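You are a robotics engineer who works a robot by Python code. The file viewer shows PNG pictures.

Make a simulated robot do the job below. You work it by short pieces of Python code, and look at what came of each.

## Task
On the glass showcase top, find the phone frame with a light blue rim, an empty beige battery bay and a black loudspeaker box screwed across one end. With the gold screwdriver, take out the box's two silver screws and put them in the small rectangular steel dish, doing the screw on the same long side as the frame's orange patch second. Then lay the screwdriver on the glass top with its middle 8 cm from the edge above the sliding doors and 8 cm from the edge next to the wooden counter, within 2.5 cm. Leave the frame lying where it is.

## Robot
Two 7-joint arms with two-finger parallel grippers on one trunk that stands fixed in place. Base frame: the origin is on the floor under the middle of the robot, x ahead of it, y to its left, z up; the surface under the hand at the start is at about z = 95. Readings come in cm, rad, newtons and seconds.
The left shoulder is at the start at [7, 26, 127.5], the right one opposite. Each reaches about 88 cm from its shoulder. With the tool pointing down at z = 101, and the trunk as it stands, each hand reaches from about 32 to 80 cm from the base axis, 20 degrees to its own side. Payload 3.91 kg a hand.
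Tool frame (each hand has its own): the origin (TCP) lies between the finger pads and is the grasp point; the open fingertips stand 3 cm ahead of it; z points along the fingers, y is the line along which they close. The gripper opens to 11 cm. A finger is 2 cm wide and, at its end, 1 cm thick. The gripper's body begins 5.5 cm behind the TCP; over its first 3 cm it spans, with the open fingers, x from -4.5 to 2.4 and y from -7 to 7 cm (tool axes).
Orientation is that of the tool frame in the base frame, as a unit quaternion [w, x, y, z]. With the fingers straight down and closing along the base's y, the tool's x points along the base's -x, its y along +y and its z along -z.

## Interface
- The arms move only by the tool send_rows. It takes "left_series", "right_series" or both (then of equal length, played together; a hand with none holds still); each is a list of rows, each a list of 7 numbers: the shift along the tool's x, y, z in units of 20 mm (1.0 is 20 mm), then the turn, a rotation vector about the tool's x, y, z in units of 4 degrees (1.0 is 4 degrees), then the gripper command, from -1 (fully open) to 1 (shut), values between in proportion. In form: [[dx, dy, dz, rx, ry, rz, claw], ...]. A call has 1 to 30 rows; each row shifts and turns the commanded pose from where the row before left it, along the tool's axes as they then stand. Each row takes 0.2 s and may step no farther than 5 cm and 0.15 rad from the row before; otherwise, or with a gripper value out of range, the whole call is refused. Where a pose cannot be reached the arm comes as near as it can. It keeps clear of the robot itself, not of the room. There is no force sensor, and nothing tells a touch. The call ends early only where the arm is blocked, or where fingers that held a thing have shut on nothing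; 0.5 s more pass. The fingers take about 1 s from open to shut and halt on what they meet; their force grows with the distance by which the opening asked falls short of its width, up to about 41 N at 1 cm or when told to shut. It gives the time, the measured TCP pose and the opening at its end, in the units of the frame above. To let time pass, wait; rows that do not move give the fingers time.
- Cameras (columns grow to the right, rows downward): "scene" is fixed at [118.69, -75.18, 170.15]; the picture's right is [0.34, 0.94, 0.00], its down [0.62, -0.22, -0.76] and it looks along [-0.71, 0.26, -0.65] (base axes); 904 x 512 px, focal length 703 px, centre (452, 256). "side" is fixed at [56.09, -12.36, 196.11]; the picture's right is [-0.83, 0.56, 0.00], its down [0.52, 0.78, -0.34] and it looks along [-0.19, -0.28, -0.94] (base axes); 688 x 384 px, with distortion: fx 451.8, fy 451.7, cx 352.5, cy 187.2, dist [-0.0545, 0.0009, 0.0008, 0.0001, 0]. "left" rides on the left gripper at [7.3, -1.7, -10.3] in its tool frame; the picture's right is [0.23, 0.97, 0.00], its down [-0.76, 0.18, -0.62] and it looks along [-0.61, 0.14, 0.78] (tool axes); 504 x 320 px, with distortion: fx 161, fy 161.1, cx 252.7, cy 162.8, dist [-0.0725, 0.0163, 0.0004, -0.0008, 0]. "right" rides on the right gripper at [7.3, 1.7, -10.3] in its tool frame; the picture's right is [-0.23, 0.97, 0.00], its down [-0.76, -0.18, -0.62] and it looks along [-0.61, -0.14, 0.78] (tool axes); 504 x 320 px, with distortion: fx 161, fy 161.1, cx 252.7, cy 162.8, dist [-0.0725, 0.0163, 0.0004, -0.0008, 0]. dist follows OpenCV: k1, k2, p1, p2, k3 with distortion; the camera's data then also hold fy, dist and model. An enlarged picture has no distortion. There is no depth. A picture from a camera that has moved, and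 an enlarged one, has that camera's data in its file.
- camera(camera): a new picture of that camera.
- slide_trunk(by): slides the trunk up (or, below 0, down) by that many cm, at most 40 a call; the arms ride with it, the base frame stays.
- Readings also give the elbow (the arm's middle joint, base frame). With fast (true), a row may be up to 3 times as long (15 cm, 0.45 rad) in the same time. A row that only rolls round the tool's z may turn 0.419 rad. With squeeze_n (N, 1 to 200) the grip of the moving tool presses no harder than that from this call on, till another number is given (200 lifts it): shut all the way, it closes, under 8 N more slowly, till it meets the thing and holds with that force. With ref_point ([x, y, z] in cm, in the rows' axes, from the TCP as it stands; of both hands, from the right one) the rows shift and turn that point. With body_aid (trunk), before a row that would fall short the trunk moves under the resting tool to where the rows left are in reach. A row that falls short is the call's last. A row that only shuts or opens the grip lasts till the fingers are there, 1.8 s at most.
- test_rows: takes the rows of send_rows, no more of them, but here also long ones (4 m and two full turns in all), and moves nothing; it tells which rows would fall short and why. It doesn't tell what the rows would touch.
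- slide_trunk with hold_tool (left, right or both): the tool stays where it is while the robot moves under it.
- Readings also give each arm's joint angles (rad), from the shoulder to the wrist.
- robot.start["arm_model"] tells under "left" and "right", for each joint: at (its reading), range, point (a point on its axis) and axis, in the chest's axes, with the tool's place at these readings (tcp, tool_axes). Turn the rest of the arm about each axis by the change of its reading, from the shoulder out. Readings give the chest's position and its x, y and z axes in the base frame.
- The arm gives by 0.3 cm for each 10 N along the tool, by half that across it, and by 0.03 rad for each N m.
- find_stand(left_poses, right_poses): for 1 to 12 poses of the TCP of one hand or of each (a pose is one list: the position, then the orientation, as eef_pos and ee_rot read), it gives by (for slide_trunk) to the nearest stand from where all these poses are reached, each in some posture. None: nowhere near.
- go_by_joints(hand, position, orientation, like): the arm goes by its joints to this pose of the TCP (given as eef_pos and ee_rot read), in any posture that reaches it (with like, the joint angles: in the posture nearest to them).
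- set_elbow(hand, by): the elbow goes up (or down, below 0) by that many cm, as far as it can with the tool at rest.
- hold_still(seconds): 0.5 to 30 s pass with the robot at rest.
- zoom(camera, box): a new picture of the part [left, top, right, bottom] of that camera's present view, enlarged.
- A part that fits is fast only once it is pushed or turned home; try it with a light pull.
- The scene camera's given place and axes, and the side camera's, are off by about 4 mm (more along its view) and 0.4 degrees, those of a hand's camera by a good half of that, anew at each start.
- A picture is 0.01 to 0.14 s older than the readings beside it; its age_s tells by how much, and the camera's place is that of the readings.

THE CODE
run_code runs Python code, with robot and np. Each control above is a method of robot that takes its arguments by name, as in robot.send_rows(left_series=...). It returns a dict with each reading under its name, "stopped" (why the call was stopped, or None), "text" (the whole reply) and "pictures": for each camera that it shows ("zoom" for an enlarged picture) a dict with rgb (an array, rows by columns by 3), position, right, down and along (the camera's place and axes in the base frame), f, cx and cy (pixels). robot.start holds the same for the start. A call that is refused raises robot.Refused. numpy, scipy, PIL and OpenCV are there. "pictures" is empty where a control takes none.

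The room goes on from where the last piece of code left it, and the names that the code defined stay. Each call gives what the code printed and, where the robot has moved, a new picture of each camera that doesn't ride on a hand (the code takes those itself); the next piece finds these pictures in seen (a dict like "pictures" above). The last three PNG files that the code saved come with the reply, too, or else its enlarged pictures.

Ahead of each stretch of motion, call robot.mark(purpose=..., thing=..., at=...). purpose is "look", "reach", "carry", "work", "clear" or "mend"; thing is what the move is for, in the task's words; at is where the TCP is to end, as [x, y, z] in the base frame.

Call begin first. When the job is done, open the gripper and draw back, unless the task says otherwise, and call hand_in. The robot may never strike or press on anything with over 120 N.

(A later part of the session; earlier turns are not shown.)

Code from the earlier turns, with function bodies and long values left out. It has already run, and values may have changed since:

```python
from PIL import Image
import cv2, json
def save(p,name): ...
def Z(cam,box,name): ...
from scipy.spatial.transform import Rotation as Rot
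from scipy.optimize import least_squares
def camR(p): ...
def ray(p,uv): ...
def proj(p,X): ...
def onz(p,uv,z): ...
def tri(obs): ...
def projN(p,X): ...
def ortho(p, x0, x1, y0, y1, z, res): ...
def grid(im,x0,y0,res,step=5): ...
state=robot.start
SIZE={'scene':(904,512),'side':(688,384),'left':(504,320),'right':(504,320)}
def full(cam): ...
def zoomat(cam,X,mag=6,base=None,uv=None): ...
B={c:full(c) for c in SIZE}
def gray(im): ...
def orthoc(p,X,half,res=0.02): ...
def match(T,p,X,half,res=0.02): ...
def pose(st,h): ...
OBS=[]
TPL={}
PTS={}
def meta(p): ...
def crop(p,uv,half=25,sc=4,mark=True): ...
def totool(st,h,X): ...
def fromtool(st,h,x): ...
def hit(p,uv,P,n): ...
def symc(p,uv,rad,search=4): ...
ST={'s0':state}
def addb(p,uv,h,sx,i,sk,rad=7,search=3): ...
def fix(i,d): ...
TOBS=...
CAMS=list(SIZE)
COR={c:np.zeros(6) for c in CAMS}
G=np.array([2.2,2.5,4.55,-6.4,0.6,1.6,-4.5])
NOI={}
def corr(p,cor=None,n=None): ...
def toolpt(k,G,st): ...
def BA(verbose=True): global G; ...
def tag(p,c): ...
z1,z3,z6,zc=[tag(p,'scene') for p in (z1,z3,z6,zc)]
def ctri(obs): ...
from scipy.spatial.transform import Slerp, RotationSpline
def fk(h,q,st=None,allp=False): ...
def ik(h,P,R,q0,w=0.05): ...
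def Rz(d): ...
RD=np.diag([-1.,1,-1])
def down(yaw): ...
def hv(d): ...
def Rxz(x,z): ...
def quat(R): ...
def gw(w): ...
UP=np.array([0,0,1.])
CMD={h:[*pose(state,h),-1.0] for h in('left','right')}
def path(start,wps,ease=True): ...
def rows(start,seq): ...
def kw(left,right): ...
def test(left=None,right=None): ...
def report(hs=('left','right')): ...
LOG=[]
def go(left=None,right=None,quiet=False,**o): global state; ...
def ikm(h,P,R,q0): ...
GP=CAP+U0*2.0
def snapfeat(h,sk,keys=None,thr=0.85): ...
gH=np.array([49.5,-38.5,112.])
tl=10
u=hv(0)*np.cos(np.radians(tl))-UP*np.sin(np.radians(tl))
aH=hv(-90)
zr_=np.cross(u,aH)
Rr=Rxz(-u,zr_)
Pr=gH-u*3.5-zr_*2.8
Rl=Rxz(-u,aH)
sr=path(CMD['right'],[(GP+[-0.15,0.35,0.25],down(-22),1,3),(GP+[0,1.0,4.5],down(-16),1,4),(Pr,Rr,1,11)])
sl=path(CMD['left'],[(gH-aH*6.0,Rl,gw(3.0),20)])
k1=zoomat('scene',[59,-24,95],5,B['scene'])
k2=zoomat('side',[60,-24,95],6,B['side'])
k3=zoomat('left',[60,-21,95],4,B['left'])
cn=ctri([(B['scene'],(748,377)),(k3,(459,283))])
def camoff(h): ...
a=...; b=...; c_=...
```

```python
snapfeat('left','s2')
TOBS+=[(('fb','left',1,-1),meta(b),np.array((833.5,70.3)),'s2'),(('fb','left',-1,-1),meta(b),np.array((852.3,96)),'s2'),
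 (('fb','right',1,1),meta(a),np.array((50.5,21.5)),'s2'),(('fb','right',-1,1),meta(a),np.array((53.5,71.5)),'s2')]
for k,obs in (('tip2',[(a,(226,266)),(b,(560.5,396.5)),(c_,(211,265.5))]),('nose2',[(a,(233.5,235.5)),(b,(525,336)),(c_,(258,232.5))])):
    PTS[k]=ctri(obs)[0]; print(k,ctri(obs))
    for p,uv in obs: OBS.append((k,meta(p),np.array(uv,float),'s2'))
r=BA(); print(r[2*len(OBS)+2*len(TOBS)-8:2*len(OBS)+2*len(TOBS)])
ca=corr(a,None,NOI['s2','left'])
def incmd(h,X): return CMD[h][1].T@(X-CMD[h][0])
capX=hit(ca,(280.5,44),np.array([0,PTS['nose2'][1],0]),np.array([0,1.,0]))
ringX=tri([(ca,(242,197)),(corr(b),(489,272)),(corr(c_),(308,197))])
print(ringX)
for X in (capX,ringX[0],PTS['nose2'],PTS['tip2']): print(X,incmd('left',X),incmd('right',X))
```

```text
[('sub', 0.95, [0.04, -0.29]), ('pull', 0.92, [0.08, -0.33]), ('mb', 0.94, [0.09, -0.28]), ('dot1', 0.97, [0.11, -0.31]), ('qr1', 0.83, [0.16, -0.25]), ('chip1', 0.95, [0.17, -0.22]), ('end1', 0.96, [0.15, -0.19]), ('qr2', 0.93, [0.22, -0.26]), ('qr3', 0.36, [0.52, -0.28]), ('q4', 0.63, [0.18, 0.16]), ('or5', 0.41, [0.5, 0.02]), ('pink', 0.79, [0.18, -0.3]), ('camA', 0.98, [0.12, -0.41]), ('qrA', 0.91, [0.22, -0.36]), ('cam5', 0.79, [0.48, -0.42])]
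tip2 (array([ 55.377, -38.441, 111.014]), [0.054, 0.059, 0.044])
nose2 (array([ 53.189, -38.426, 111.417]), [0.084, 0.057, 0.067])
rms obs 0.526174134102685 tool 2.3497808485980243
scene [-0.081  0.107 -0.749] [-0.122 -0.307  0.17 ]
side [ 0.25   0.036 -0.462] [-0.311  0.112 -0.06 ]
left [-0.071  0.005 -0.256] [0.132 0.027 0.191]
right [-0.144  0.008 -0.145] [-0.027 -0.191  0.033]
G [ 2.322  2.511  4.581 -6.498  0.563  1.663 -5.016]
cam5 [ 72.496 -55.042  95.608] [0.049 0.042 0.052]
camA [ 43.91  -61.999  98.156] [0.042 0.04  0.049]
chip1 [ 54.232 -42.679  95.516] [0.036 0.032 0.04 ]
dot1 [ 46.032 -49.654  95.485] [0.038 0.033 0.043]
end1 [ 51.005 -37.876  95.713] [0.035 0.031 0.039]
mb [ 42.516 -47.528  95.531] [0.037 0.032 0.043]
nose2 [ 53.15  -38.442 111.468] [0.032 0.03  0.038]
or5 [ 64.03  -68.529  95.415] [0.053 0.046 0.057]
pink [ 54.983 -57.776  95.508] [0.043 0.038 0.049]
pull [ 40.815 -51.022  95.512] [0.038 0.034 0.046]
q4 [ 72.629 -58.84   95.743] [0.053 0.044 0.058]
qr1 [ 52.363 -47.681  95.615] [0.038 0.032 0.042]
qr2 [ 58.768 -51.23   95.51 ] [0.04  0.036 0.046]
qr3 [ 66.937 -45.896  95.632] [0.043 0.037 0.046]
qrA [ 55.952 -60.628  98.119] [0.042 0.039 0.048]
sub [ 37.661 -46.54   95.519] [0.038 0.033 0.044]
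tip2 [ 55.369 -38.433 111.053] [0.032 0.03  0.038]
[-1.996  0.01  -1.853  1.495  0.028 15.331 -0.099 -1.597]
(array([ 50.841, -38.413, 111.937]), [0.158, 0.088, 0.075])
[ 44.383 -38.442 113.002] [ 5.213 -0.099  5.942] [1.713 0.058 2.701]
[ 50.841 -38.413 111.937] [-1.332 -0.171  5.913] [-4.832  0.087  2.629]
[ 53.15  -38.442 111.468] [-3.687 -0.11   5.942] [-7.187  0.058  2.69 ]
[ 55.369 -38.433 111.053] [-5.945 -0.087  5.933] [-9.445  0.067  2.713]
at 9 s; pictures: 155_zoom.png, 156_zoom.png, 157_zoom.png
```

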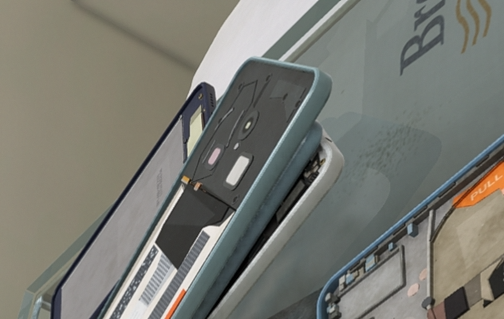

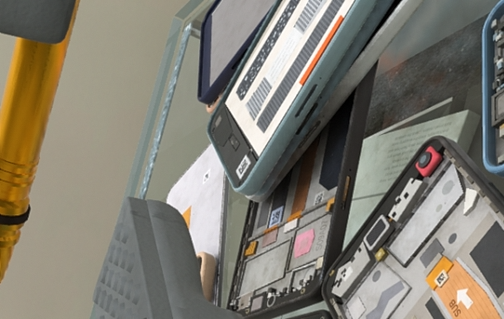

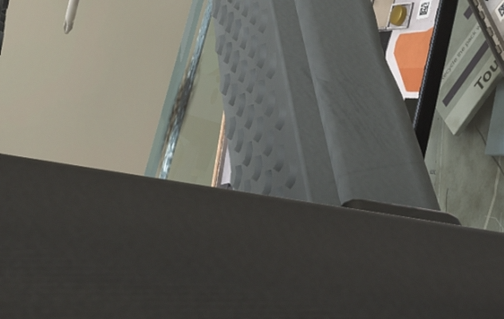

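```python
TOBS.pop(-2); r=BA(False); print(PTS['sub'],PTS['tip2'],COR,G)
PL=CMD['left'][0]+Rl@[0,-0.08,3.94]
robot.mark(purpose='reach',thing='gold screwdriver',at=PL.tolist())
go(left=path(CMD['left'],[(PL,Rl,gw(2.4),5)])+[(PL,Rl,gw(2.4)),(PL,Rl,1.0)])
report(['right'])
print(camoff('left'),camoff('right'))
a=zoomat('left',gH,2.5,B['left']); save(a,'z1.png')
b=zoomat('scene',gH,5,B['scene']); save(b,'z2.png')
```

```text
[ 37.642 -46.536  95.512] [ 55.367 -38.432 111.048] {'scene': array([-0.079,  0.146, -0.761, -0.002, -0.005,  0.003]), 'side': array([ 0.223,  0.043, -0.497, -0.005,  0.002, -0.001]), 'left': array([-0.066, -0.012, -0.276,  0.002,  0.001,  0.004]), 'right': array([-0.147, -0.003, -0.154, -0.   , -0.003,  0.001])} [ 2.337  2.513  4.583 -6.498  0.547  1.662 -5.013]
t 10.8 stopped None chest z 127.52
left [ 49.46 -36.48 112.05] err [-0.054 -0.04  -0.029] rot err [ 0.235 -0.022 -0.102] w 0.8 q [1.395, -0.333, -1.957, 1.025, 0.367, 0.178, -2.943] elbow [40.93, 11.13, 120.37]
t 10.8 stopped None chest z 127.52
right [ 46.66 -38.56 115.29] err [ 0.121 -0.06  -0.075] rot err [ 0.    -0.244  0.   ] w 0.78 q [-0.719, 2.47, 0.609, 1.85, -1.178, 0.654, 2.501] elbow [29.3, -48.6, 149.23]
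[  7.335  -1.612 -10.18 ] [  7.432   1.51  -10.25 ]
at 11 s; pictures: scene, side, z1.png, z2.png
```

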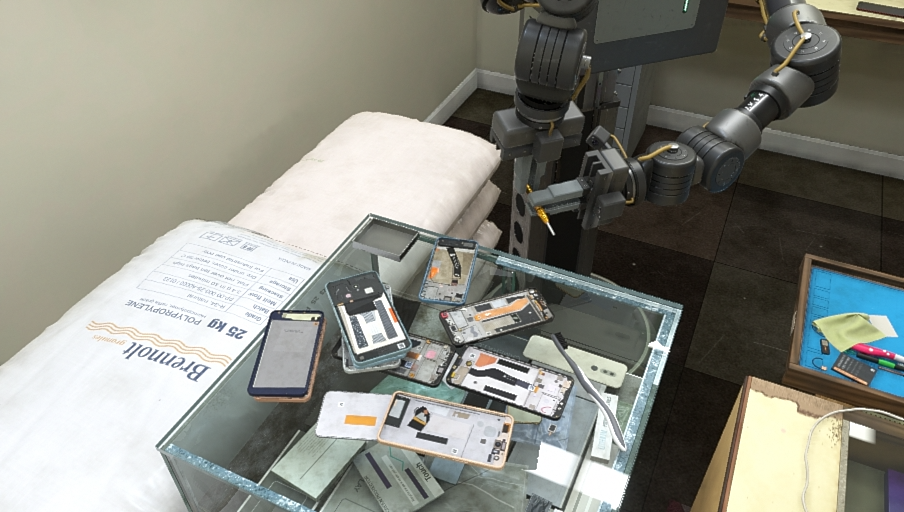

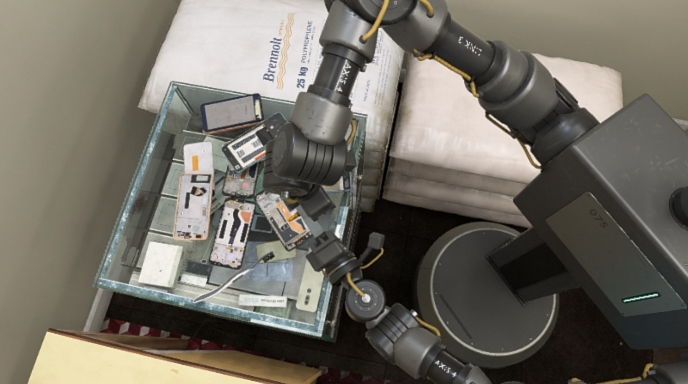

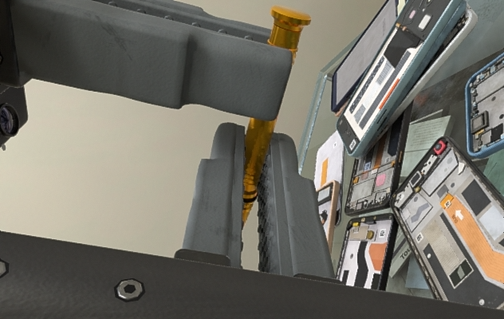

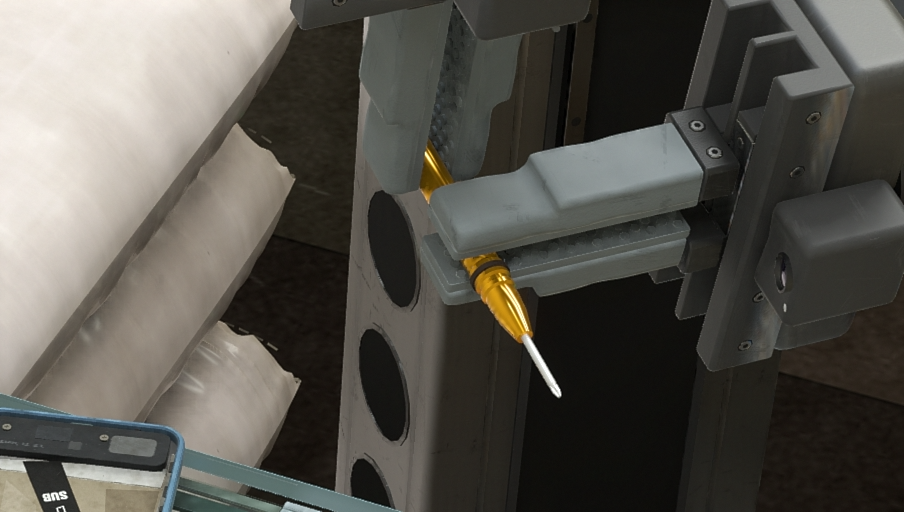

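```python
gA=PL+Rl@[0,0,2.0]; RlV=Rxz(UP,aH); print(gA)
o3=gw(3.2)
sr=[(Pr,Rr,o3)]*2+path((Pr,Rr,o3),[(gA+[-2.3,0,6.0],Slerp([0,1],Rot.from_matrix([Rr,RD]))(0.3).as_matrix(),o3,5),(gA+[0,-0.05,6.2],RD,o3,9)])
sl=[(PL,Rl,1.0)]*3+path(CMD['left'],[(PL,RlV,1.0,13)])
test(left=sl,right=sr)
robot.mark(purpose='reach',thing='gold screwdriver',at=(gA+UP*4.4).tolist())
try:
    go(left=sl,right=sr)
except robot.Refused as e: print(e)
print(camoff('left'),camoff('right'))
a=zoomat('left',gA+UP*2,2.5,B['left']); save(a,'z1.png')
b=zoomat('scene',gA,5,B['scene']); save(b,'z2.png')
c_=zoomat('right',gA,2.5,B['right']); save(c_,'z3.png')
```

```text
[ 49.514 -38.44  112.079]
left_series 16 max step 0.0 0.16078954966028794
right_series 16 max step 0.8078761854543534 0.01811929257985375
every row is in reach
t 15.0 stopped None chest z 127.52
left [ 49.5  -36.53 112.06] err [-0.014 -0.09  -0.019] rot err [ 0.229 -0.229 -0.229] w 0.8 q [1.199, -0.298, -1.524, 1.042, -0.051, 0.23, -1.969] elbow [39.94, 11.9, 115.04]
right [ 49.53 -38.44 118.19] err [ 0.016  0.05  -0.089] rot err [-0.  0.  0.] w 3.2 q [-0.654, 2.452, 0.632, 1.841, -1.143, 0.569, 2.52] elbow [27.43, -48.49, 150.36]
[  7.201  -1.686 -10.2  ] [  7.324   1.59  -10.061]
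at 15 s; pictures: scene, side, z1.png, z2.png, z3.png
```

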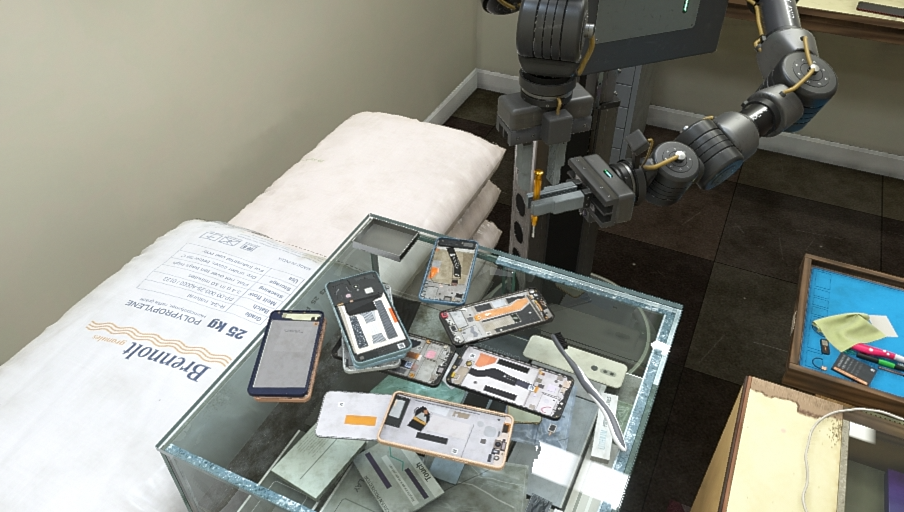

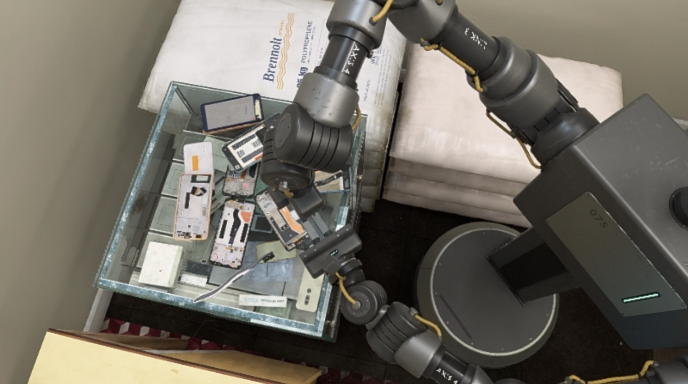

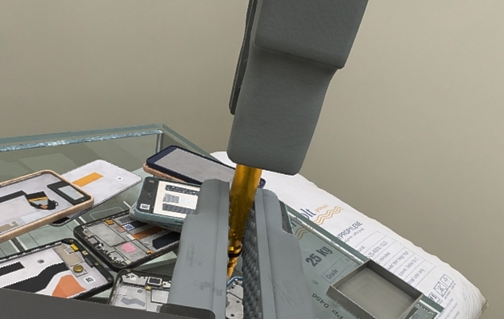

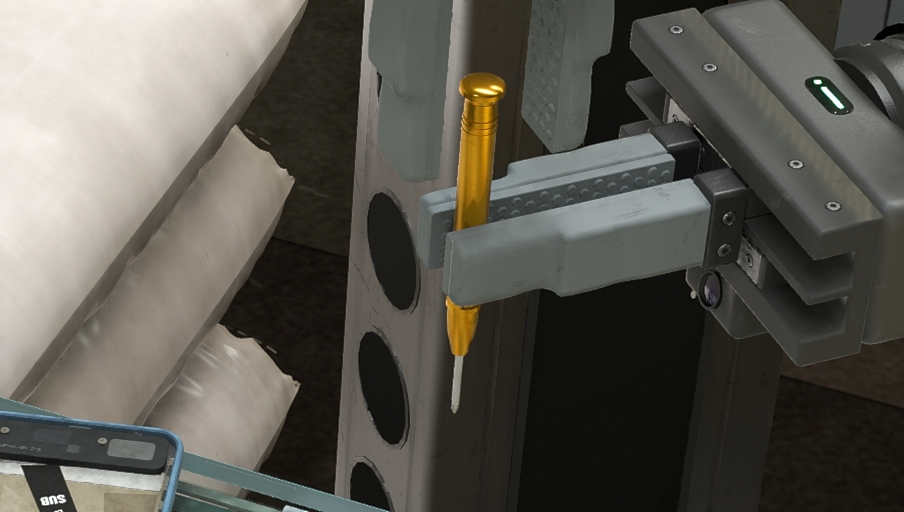

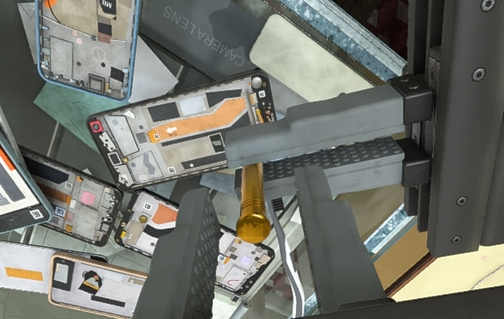

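```python
def nomcam(h):
    s=1 if h=='right' else -1
    r=np.array([-0.2274*s,0.9738,0]);d=np.array([-0.7613,-0.1778*s,-0.6235]);a=np.array([-0.6071,-0.1418*s,0.7819])
    U,_,Vt=np.linalg.svd(np.array([r,d,a]).T); return np.array([7.28,1.7*s,-10.25]),U@Vt
HP={}   # nominal hand poses for each state
def handpose(st,h,cmd):
    t,R=pose(st,h); return (0.5*(t+cmd[0]),Slerp([0,1],Rot.from_matrix([cmd[1],R]))(0.3).as_matrix())
c0={h:[pose(robot.start,h)[0],RD] for h in CMD}
for h in CMD:
    HP['s0',h]=handpose(robot.start,h,c0[h]); HP['s1',h]=handpose(LOG[0][0],h,LOG[0][1][h]); HP['s2',h]=handpose(LOG[2][0],h,LOG[2][1][h])
def newstate(sk):
    ST[sk]=state
    for h in CMD: HP[sk,h]=handpose(state,h,CMD[h])
    for c in SIZE: B[c]=full(c)
def HT(sk,h,N=None):
    t,R=HP[sk,h]; n=(NOI if N is None else N).get((sk,h))
    return (t,R) if n is None else (t+n[:3],Rot.from_rotvec(n[3:]).as_matrix()@R)
def cc(p,sk=None,C=None,N=None):
    c=p['cam']; C=C or COR
    if c in CMD:
        t,R=HT(sk,c,N); pc,Rc=nomcam(c); p=dict(p); p['position']=t+R@pc; p['right'],p['down'],p['along']=(R@Rc).T
    return corr(p,C[c])
def BA(verbose=True,show=()):
    global G
    from scipy.sparse import lil_matrix
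    names=sorted({o[0] for o in OBS}); nk=sorted({(o[3],o[1]['cam']) for o in OBS+TOBS if o[1]['cam'] in CMD}|{(o[3],o[0][1]) for o in TOBS})
    x0=np.concatenate([np.concatenate([COR[c] for c in CAMS]),G,np.concatenate([PTS[n] for n in names]),np.zeros(6*len(nk))])
    def un(x):
        return {c:x[6*i:6*i+6] for i,c in enumerate(CAMS)},x[24:31],{n:x[31+3*i:34+3*i] for i,n in enumerate(names)},{n:x[31+3*len(names)+6*i:37+3*len(names)+6*i] for i,n in enumerate(nk)}
    base={c:(np.array(robot.start['pictures'][c]['position']),camR(robot.start['pictures'][c])) for c in('scene','side')}; NC={h:nomcam(h) for h in CMD}
    def res(x):
        C,g,P,N=un(x); r=[]; Hh={k:HT(*k,N) for k in nk}; CR={c:cv2.Rodrigues(C[c][3:].copy())[0] for c in CAMS}; E={}
        def pr(m,sk,X):
            c=m['cam']; key=(sk,c) if c in CMD else c
            if key not in E:
                if c in CMD: t,R=Hh[key]; o,Q=t+R@NC[c][0],R@NC[c][1]
                else: o,Q=base[c]
                E[key]=(o+Q@C[c][:3],Q@CR[c])
            o,Q=E[key]; v=(X-o)@Q; return np.array([m['f']*v[0]/v[2]+m['cx'],m['f']*v[1]/v[2]+m['cy']])
        for k,m,uv,sk in OBS: r+=list((pr(m,sk,P[k])-uv)/0.7)
        for k,m,uv,sk in TOBS:
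            t,R=Hh[sk,k[1]]; r+=list((pr(m,sk,t+R@toolpt(k,g,ST[sk]))-uv)/(2.0 if m['cam']==k[1] else 1.0))
        for c in CAMS: r+=list(C[c]/([.3,.3,.6,.005,.005,.005] if c in('scene','side') else [.17,.17,.3,.003,.003,.003]))
        for n in nk: r+=list(N[n]/[.05,.05,.05,.002,.002,.002])
        r+=list((g-[2.3,2.5,4.55,-6.4,0.6,1.6,-4.9])/[.2,.5,.5,.5,.5,.5,.8])
        return np.array(r)
    s=least_squares(res,x0,loss='soft_l1',f_scale=2,x_scale='jac',max_nfev=15); C,G,P,N=un(s.x); COR.update(C); PTS.update(P); NOI.clear(); NOI.update(N)
    r=res(s.x); print('rms obs',np.sqrt(np.mean(r[:2*len(OBS)]**2)),'tool',np.sqrt(np.mean(r[2*len(OBS):2*len(OBS)+2*len(TOBS)]**2)))
    for i,o in enumerate(OBS+TOBS):
        if np.abs(r[2*i:2*i+2]).max()>3: print('outlier',i,o[0],o[1]['cam'],o[3],r[2*i:2*i+2])
    if verbose:
        for c in CAMS: print(c,COR[c][:3],np.degrees(COR[c][3:]))
        print('G',G)
        for n in nk: print(n,NOI[n][:3],np.degrees(NOI[n][3:]))
    for n in show: print(n,PTS[n])
def snapfeat(h,sk,keys=None,thr=0.9):
    W,H=SIZE[h]; out=[]
    for k in keys or TPL:
        T,hh=TPL[k]; uv=proj(cc(B[h],sk),PTS[k])
        if 8<uv[0]<W-8 and 8<uv[1]<H-8 and (PTS[k]-B[h]['position'])@B[h]['along']>3:
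            dist=np.linalg.norm(PTS[k]-B[h]['position'])
            p=zoomat(h,PTS[k],min(6,dist/4),B[h]); uv,s,Xm=match(T,cc(p,sk),PTS[k],hh+0.5)
            if s>thr: OBS.append((k,meta(p),uv,sk)); out.append((k,(Xm-PTS[k])[:2].round(2).tolist()))
    print(h,out)
NOI.clear(); newstate('s3'); snapfeat('right','s3'); snapfeat('left','s3')
for i,uv in enumerate(((833,206),(796,164.3),(710,67.5),(676,30))): TOBS.append((('bolt','left',1,i),meta(b),np.array(uv),'s3'))
TOBS+=[(('fb','left',1,-1),meta(b),np.array((728.7,218.5)),'s3'),(('fb','left',-1,-1),meta(b),np.array((724.5,250.3)),'s3')]
for i,uv in enumerate(((456,240),(463,200),(478.5,75),(488.5,4.5))): TOBS.append((('bolt','left',1,i),meta(c_),np.array(uv),'s3'))
BA(show=['sub','or5'])
b2=zoomat('scene',gA+UP*9,5,B['scene']); save(b2,'z1.png')
a2=zoomat('left',gA+UP*7+[0,3,0],2,B['left']); save(a2,'z2.png')
c2=zoomat('right',gA+UP*4,6,B['right']); save(c2,'z3.png')
```

```text
right [('sub', [-0.03, 0.01]), ('pull', [-0.04, -0.0]), ('mb', [-0.02, 0.01]), ('dot1', [-0.02, 0.0]), ('qr1', [-0.01, 0.0]), ('chip1', [-0.02, 0.02]), ('end1', [-0.01, 0.03]), ('qr2', [0.0, 0.01]), ('or5', [0.01, -0.04]), ('pink', [-0.01, 0.0]), ('camA', [-0.02, -0.02]), ('qrA', [0.01, -0.01])]
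left [('dot1', [0.17, -0.06]), ('qr2', [0.16, -0.02]), ('qrA', [0.21, -0.06]), ('cam5', [0.19, -0.01])]
rms obs 0.3212750329721525 tool 0.40326051086640546
scene [-0.033  0.209 -0.909] [-0.111 -0.369  0.171]
side [ 0.256  0.121 -0.496] [-0.244  0.089 -0.119]
left [ 0.053 -0.007 -0.29 ] [0.021 0.053 0.204]
right [-0.235 -0.02   0.014] [ 0.    -0.148 -0.017]
G [ 2.332  2.518  4.591 -6.465  0.549  1.641 -4.898]
('s0', 'left') [-0.017 -0.015 -0.007] [-0.06   0.071 -0.055]
('s0', 'right') [ 0.027 -0.035 -0.05 ] [-0.023  0.005  0.002]
('s1', 'right') [-0.002  0.04   0.027] [ 0.037  0.003 -0.009]
('s2', 'left') [0.03  0.059 0.032] [ 0.075 -0.03   0.02 ]
('s2', 'right') [-0.022 -0.012 -0.01 ] [ 0.003 -0.008  0.002]
('s3', 'left') [ 0.02  -0.045 -0.031] [-0.009  0.015 -0.063]
('s3', 'right') [-0.042  0.008  0.035] [-0.03  -0.037  0.002]
sub [ 37.659 -46.625  95.428]
or5 [ 64.089 -68.627  95.335]
at 15 s; pictures: z1.png, z2.png, z3.png
```

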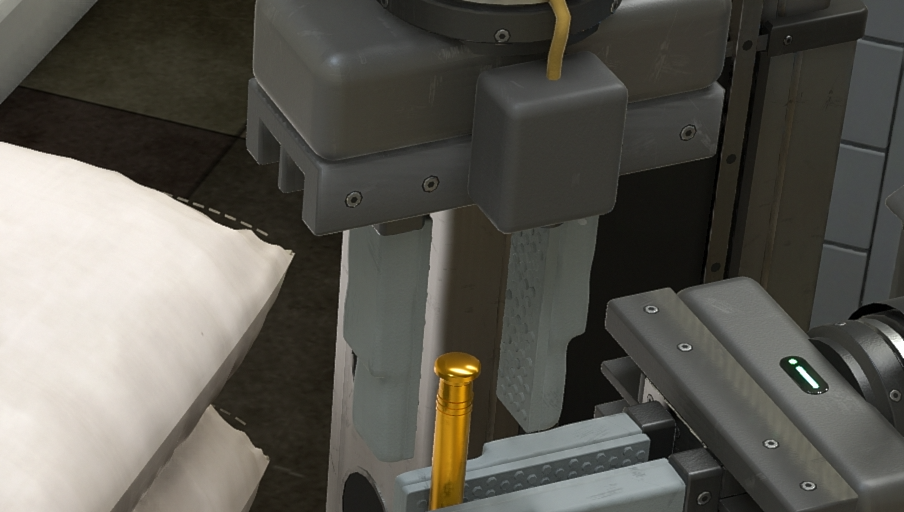

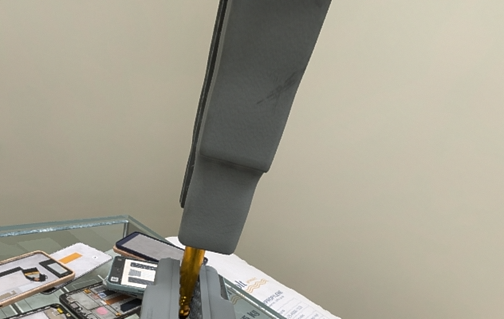

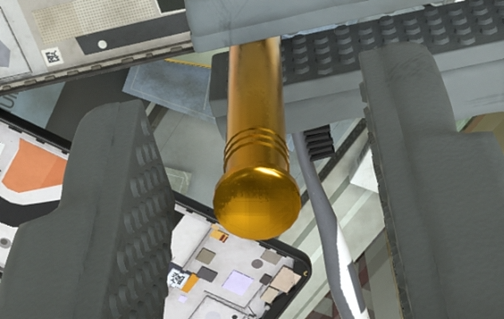

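```python
for i,uv in zip((0,1,3),((353.7,199.3),(431,183.7),(688,132.3))): TOBS.append((('bolt','right',-1,i),meta(b2),np.array(uv),'s3'))
BA(show=['sub'])
def inh(sk,h,X):
    t,R=HT(sk,h); return R.T@(X-t)
X,e=tri([(cc(b),(482,87.5)),(cc(c2,'s3'),(256.5,203.5))]); print('cap',X,e,inh('s3','right',X),inh('s3','left',X))
tL,RL=HT('s3','left'); tR,RR=HT('s3','right')
for uv in ((482,87.5),(459.5,354),(455,413)):
    X=hit(cc(b),uv,tL,RL[:,1]); print(inh('s3','right',X),inh('s3','left',X))
for uv in ((248.5,172),(238,225)):
    X=hit(cc(a,'s3'),uv,tL+RL[:,2]*1.97,RL[:,2]); print('L',inh('s3','right',X),inh('s3','left',X))
for uv,yy in (((227,152),2.3),((304,160),2.0),((255,42),2.9),((345,66),2.9)):
    X=hit(cc(a,'s3'),uv,tR+RR[:,1]*yy,RR[:,1]); print('F',inh('s3','right',X))
```

```text
rms obs 0.31952717708439726 tool 0.38942341083792864
scene [-0.048  0.232 -0.908] [-0.098 -0.362  0.173]
side [ 0.25   0.117 -0.502] [-0.245  0.092 -0.116]
left [ 0.053 -0.007 -0.293] [0.023 0.051 0.204]
right [-0.236 -0.02   0.013] [ 0.002 -0.153 -0.015]
G [ 2.334  2.517  4.592 -6.467  0.549  1.64  -4.899]
('s0', 'left') [-0.016 -0.016 -0.008] [-0.059  0.07  -0.055]
('s0', 'right') [ 0.027 -0.038 -0.052] [-0.015  0.     0.005]
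('s1', 'right') [-0.002  0.041  0.028] [ 0.037  0.003 -0.009]
('s2', 'left') [0.031 0.057 0.032] [ 0.075 -0.028  0.02 ]
('s2', 'right') [-0.022 -0.012 -0.01 ] [ 0.003 -0.008  0.003]
('s3', 'left') [ 0.019 -0.046 -0.033] [-0.014  0.016 -0.066]
('s3', 'right') [-0.042  0.014  0.039] [-0.037 -0.039  0.006]
sub [ 37.658 -46.626  95.43 ]
cap [ 49.518 -38.563 117.274] [0.008, 0.008] [-0.038 -0.111  0.999] [ 5.24  -0.002  2.028]
[-0.036 -0.12   1.   ] [5.24  0.    2.036]
[-0.038 -0.078 10.111] [-3.871  0.     2.009]
[-0.039 -0.052 12.291] [-6.051 -0.     1.987]
L [-0.019 -0.049  4.283] [1.957 0.018 1.97 ]
L [ 0.118 -0.045  6.502] [-0.262  0.155  1.97 ]
F [-1.066  2.3    2.797]
F [1.158 2.    2.657]
F [-1.029  2.9   -0.004]
F [ 1.07   2.9   -0.003]
at 15 s; pictures: none, as the robot has not moved
```

```python
P=CMD['right'][0]+RD@[-0.045,-0.08,1.92]
go(right=path(CMD['right'],[(P,RD,gw(2.4),4)])+[(P,RD,gw(2.4)),(P,RD,1.0)])
report(['left']); newstate('s4')
a=zoomat('left',gA+UP*2,2.5,B['left']); save(a,'z1.png')
b=zoomat('scene',gA+UP*2,5,B['scene']); save(b,'z2.png')
c_=zoomat('right',gA+UP*3,4,B['right']); save(c_,'z3.png')
```

```text
t 16.8 stopped None chest z 127.52
right [ 49.67 -38.55 116.31] err [ 0.111  0.02  -0.049] rot err [0.115 0.    0.   ] w 1.01 q [-0.689, 2.44, 0.627, 1.855, -1.115, 0.527, 2.534] elbow [28.0, -48.93, 149.26]
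t 16.8 stopped None chest z 127.52
left [ 49.58 -36.49 112.1 ] err [ 0.066 -0.05   0.021] rot err [ 0.229 -0.115 -0.115] w 0.8 q [1.199, -0.3, -1.524, 1.04, -0.051, 0.23, -1.97] elbow [39.78, 12.21, 114.97]
at 17 s; pictures: scene, side, z1.png, z2.png, z3.png
```

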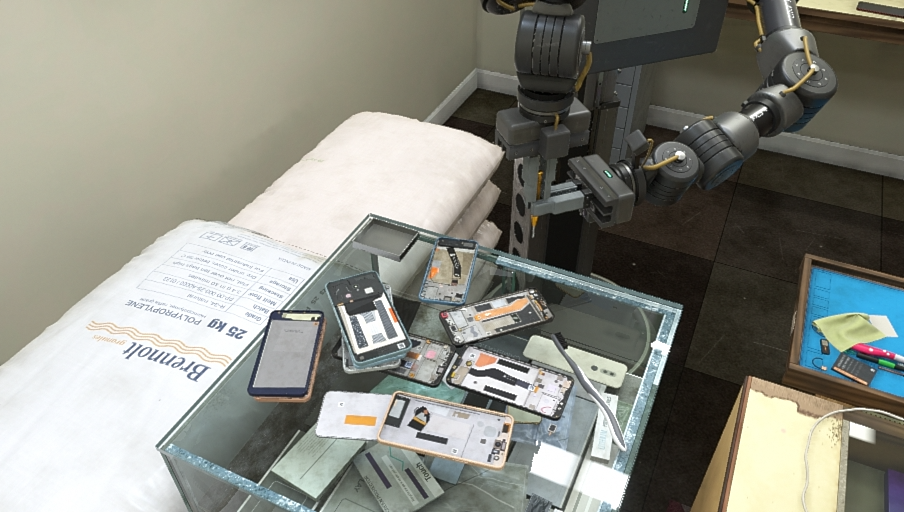

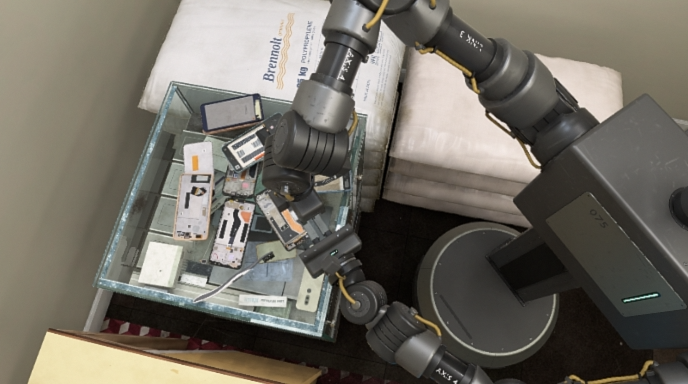

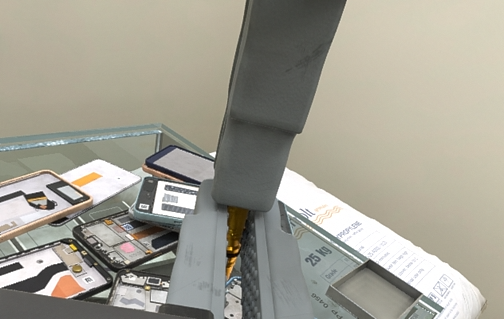

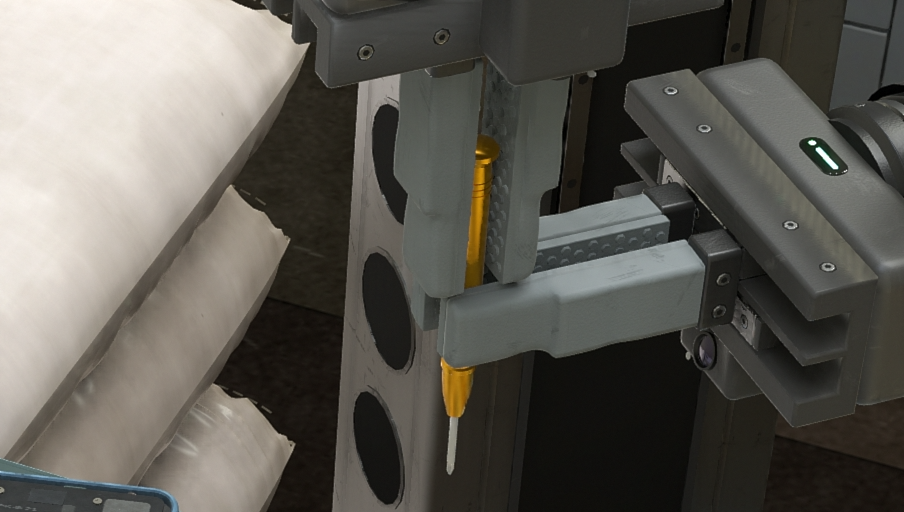

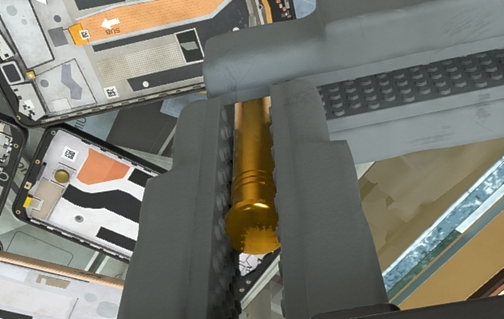

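```python
SC=[np.array([35.68,-44.3,95.7]),np.array([34.08,-47.04,95.7])]
REF={c:zoomat(c,(SC[0]+SC[1])/2+[1,-0.5,0],m,B[c]) for c,m in(('scene',10),('side',10),('right',6))}
rowsI=[]
for S in SC:
    rowsI.append(np.hstack([grid(ortho(cc(REF[c],'s4'),S[0]-.6,S[0]+.6,S[1]-.6,S[1]+.6,95.7,0.004)[:300,:300],S[0]-.6,S[1]-.6,0.004,0.5) for c in REF]))
Image.fromarray(np.vstack(rowsI)).save('z1.png')
tR,RR=HT('s4','right')
p=zoomat('scene',tR+RR@[0,0,10],20,B['scene']); Image.fromarray(crop(p,proj(cc(p),tR+RR@[0,0,10.1]),60,4,False)).save('z2.png'); print(p['f'])
```

```text
11253.7
at 17 s; pictures: z1.png, z2.png
```

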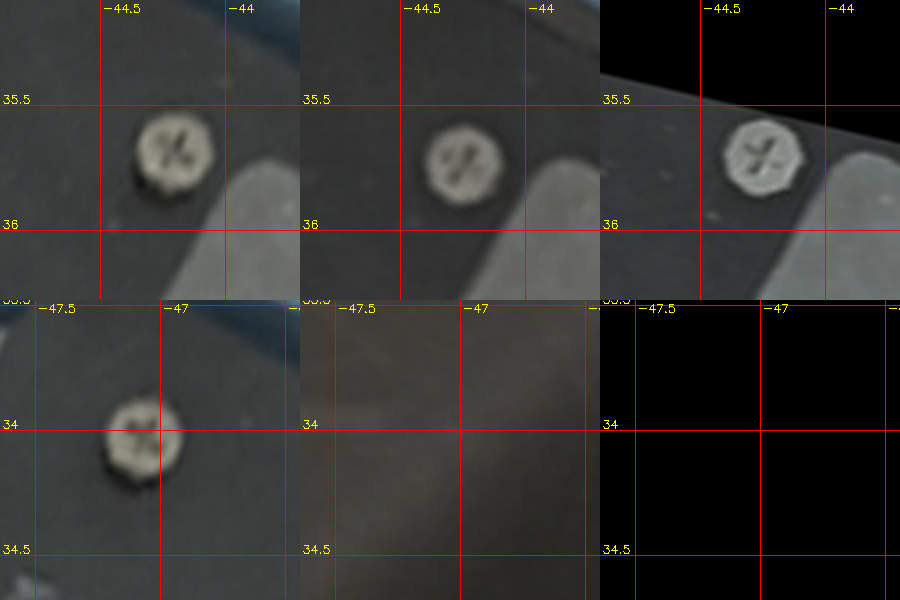

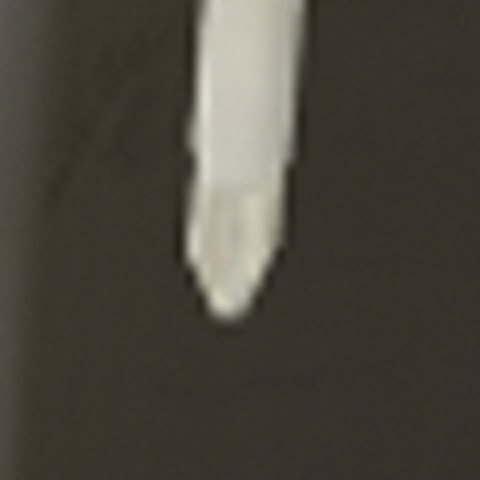

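```python
SC=[np.array([35.72,-44.23,95.73]),np.array([34.06,-47.08,95.73])]
TIP=np.array([0,0,10.33]); yaw=-12
PW=PL+[3,6.5,-4]
sl=[(PL,RlV,o3)]*3+path((PL,RlV,o3),[(PL+[0.1,2.5,-0.5],RlV,o3,4),(PW,RlV,o3,6)])
P0r=CMD['right'][0]; PH=SC[0]+UP*(10.33+0.8)
sr=[(P0r,RD,1.0)]*5+path(CMD['right'],[(P0r+[-0.3,-1.2,0],down(-1),1.0,2),(PH,down(yaw),1.0,13)])
test(left=sl,right=sr)
robot.mark(purpose='carry',thing='gold screwdriver to the first silver screw',at=(SC[0]+UP*10.3).tolist())
go(left=sl,right=sr); newstate('s5')
def views(sk,X,half=1.0,cams=('scene','side','left','right'),px=340,marks=(),name='z1.png'):
    """upright close-ups centred on X, same scale"""
    out={};ims=[]
    for c in cams:
        q=cc(B[c],sk); uv=proj(q,X); p=zoomat(c,None,10 if c in('scene','side') else 6,B[c],uv=uv); q=cc(p,sk)
        d=X-q['position']; d/=np.linalg.norm(d); r=np.cross(d,UP); r/=np.linalg.norm(r); dn=np.cross(d,r)
        a=(np.arange(px)-px/2)*2*half/px; A,Bm=np.meshgrid(a,a)
        uv=projN(q,X+A[...,None]*r+Bm[...,None]*dn).astype(np.float32)
        im=cv2.remap(np.asarray(p['rgb']).astype(np.uint8),uv[...,0],uv[...,1],cv2.INTER_CUBIC)
        v=dict(position=q['position'],right=r,down=dn,along=d,f=np.linalg.norm(X-q['position'])*px/2/half,cx=px/2,cy=px/2,rgb=im.copy(),src=p); out[c]=v
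        for M in marks: cv2.circle(im,tuple(int(round(k)) for k in proj(v,M)),1,(255,0,0),-1)
        for k in range(20,px,50):
            cv2.line(im,(k,px-6),(k,px),(255,255,0),1); cv2.line(im,(0,k),(6,k),(255,255,0),1)
        cv2.putText(im,c,(10,14),0,0.5,(255,255,0),1); ims.append(im)
    Image.fromarray(np.hstack(ims)).save(name); return out
tR,RR=HT('s5','right')
V=views('s5',SC[0]+UP*0.4,0.8,marks=[SC[0],tR+RR@TIP])
a=zoomat('right',SC[0]+UP*4,2.5,B['right']); save(a,'z2.png')
a=zoomat('left',SC[0]+UP*4,2.5,B['left']); save(a,'z3.png')
```

```text
left_series 20 max step 1.3807101306752925 2.3033281579698506e-16
right_series 20 max step 1.9016956955333353 0.0199962739358573
every row is in reach
t 21.8 stopped None chest z 127.58
left [ 52.48 -29.92 108.  ] err [-0.034  0.02  -0.079] rot err [ 0.229 -0.115 -0.115] w 3.2 q [1.157, -0.143, -1.545, 1.117, -0.031, 0.311, -1.998] elbow [40.69, 17.59, 113.0]
right [ 35.75 -44.31 106.82] err [ 0.03 -0.08 -0.04] rot err [0.    0.    0.294] w 0.97 q [-0.562, 2.037, 0.452, 2.309, -1.187, 0.182, 2.779] elbow [19.0, -59.19, 141.32]
at 22 s; pictures: scene, side, z1.png, z2.png, z3.png
```

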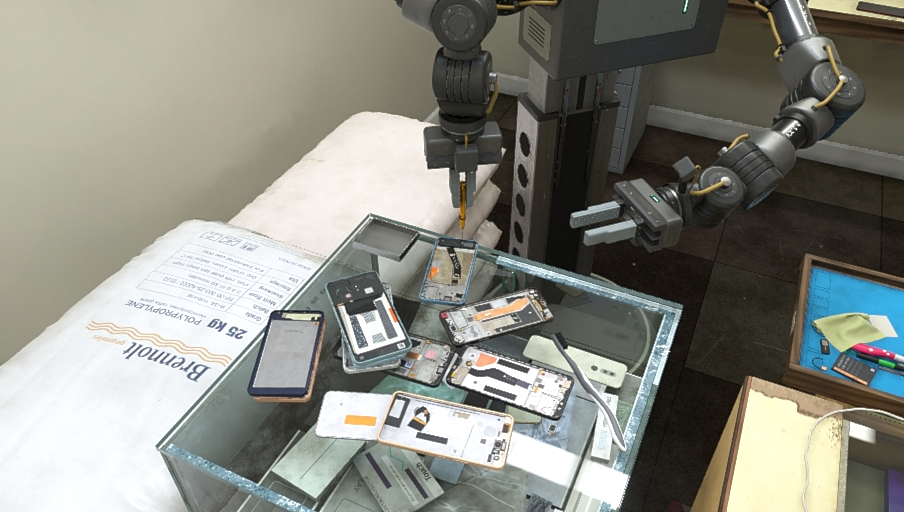

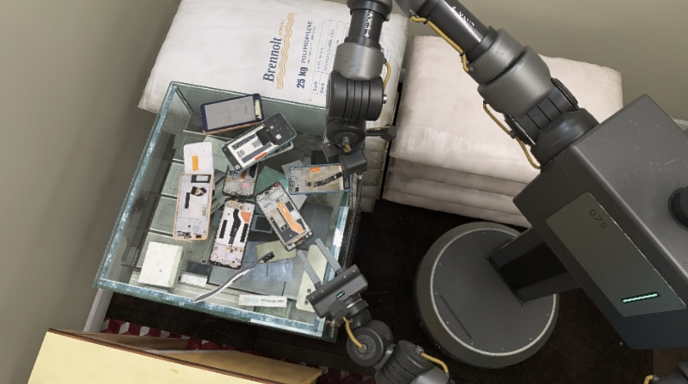

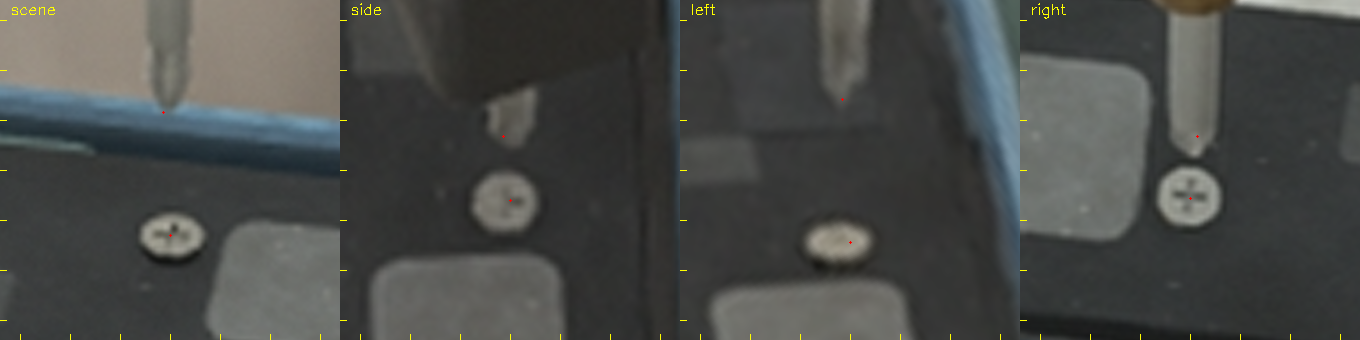

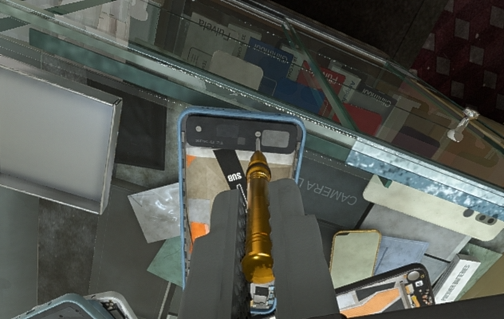

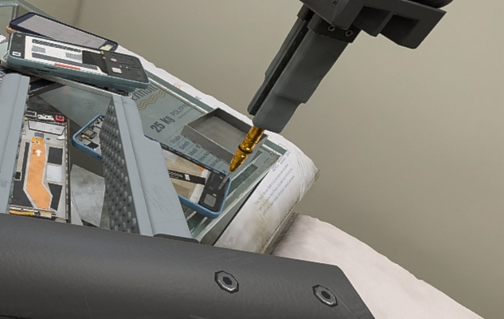

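```python
def rel(V,d,sc=1.6/340):
    A=[];bb=[]
    for c,(p1,p0) in d.items():
        for i,ax in enumerate(('right','down')):
            if p1[i] is not None: A.append(V[c][ax]); bb.append((p1[i]-p0[i])*sc)
    x=np.linalg.lstsq(np.array(A),np.array(bb),rcond=None)[0]; print('rel',x,'res',np.array(A)@x-bb); return x
d=rel(V,{'scene':((169,109),(172,235)),'side':((172,143),(165,202)),'left':((162,106),(158,241)),'right':((173,151),(169.5,197))})
TIPREF=V['right']['src']
P=CMD['right'][0]-d; PT1=P.copy()   # tip level with the head's top
robot.mark(purpose='work',thing='first silver screw',at=(P-UP*0.2).tolist())
go(right=path(CMD['right'],[(P+UP*0.25,down(yaw),1.0,3),(P-UP*0.2,down(yaw),1.0,4)])); newstate('s6')
V=views('s6',SC[0]+UP*0.3,0.8)
```

```text
rel [-0.035 -0.001  0.739] res [ 0.001  0.005 -0.004 -0.003  0.008 -0.002 -0.002 -0.002]
t 23.2 stopped None chest z 127.43
right [ 35.8  -44.22 106.03] err [0.045 0.009 0.109] rot err [-0.012 -0.114  0.294] w 0.97 q [-0.59, 2.039, 0.449, 2.306, -1.171, 0.155, 2.777] elbow [19.79, -59.22, 141.11]
at 23 s; pictures: scene, side, z1.png
```

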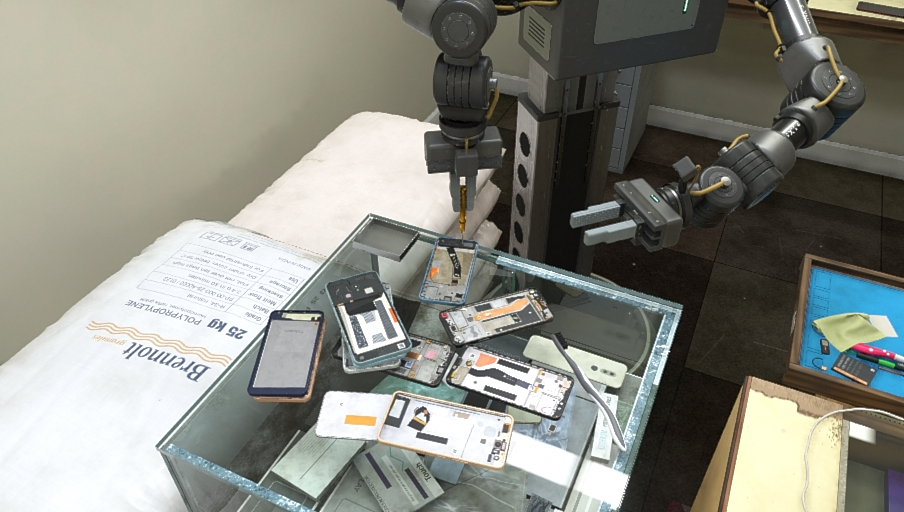

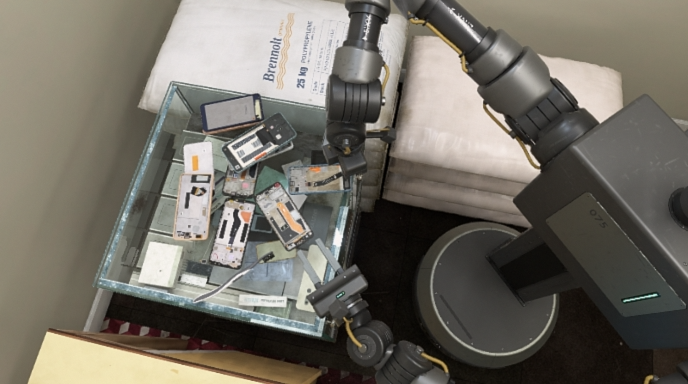

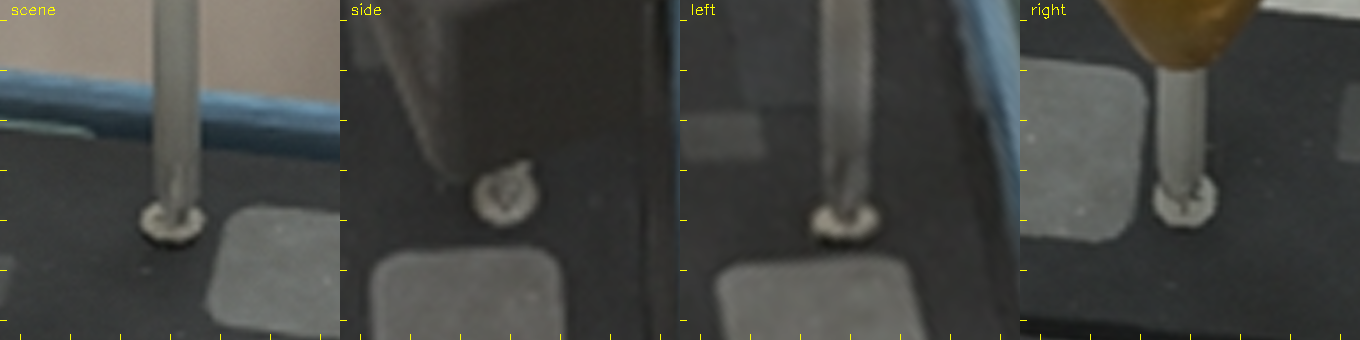

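```python
def framepos():
    out=[]
    for k in ('sub','dot1'):
        T,hh=TPL[k]; p=zoomat('scene',PTS[k],6,B['scene']); uv,s,Xm=match(T,cc(p),PTS[k],hh+1.0); out.append((k,(Xm-PTS[k])[:2].round(3).tolist(),round(s,2)))
    print('frame',out)
def handview(name='z2.png'):
    pc,Rc=nomcam('right'); q=dict(B['right']); q['position']=pc; q['right'],q['down'],q['along']=Rc.T
    p=zoomat('right',None,6,B['right'],uv=proj(q,[0,0,4.5])); return p
def track(p0,p1,uv,h,s=25):
    g0=gray(np.asarray(p0['rgb']).astype(np.uint8)); g1=gray(np.asarray(p1['rgb']).astype(np.uint8)); u,v=[int(round(k)) for k in uv]
    m=cv2.matchTemplate(g1[v-h[1]-s:v+h[1]+s+1,u-h[0]-s:u+h[0]+s+1],g0[v-h[1]:v+h[1]+1,u-h[0]:u+h[0]+1],cv2.TM_CCOEFF_NORMED)
    r,c=np.unravel_index(np.argmax(m),m.shape); k=m[r,c]; dr=dc=0
    if 0<r<2*s and 0<c<2*s:
        dr=0.5*(m[r-1,c]-m[r+1,c])/(m[r-1,c]-2*k+m[r+1,c]); dc=0.5*(m[r,c-1]-m[r,c+1])/(m[r,c-1]-2*k+m[r,c+1])
    return np.array([c+dc-s,r+dr-s]),round(float(k),2)
HV0=handview(); framepos()
SV0=zoomat('scene',SC[0]+UP*4,7,B['scene'])
def turn(deg,dP=(0,0,0),step=20):
    global yaw
    n=int(np.ceil(abs(deg)/step))+1; w=np.ones(n); w[0]=w[-1]=0.5; f=np.cumsum(w)/w.sum()
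    s=[(CMD['right'][0]+np.array(dP)*k,down(yaw+deg*k),1.0) for k in f]; yaw+=deg; return s
go(right=turn(50,(0,-0.02,-0.05),8)); newstate('s7'); framepos()
V=views('s7',SC[0]+UP*0.3,0.8)
HV=handview(); Image.fromarray(np.hstack([HV0['rgb'],HV['rgb']]).astype(np.uint8)).save('z2.png')
SV=zoomat('scene',SC[0]+UP*4,7,B['scene']); Image.fromarray(np.hstack([SV0['rgb'][:,250:650],SV['rgb'][:,250:650]]).astype(np.uint8)).save('z3.png')
```

```text
frame [('sub', [-0.003, 0.01], 0.99), ('dot1', [0.005, -0.002], 1.0)]
t 25.1 stopped None chest z 127.41
right [ 35.84 -44.17 106.03] err [0.085 0.079 0.159] rot err [ 0.037 -0.108 -0.188] w 0.97 q [-0.59, 2.039, 0.449, 2.304, -1.169, 0.159, 1.911] elbow [19.79, -59.22, 141.11]
frame [('sub', [-0.003, 0.006], 0.99), ('dot1', [0.005, -0.004], 1.0)]
at 25 s; pictures: scene, side, z1.png, z2.png, z3.png
```

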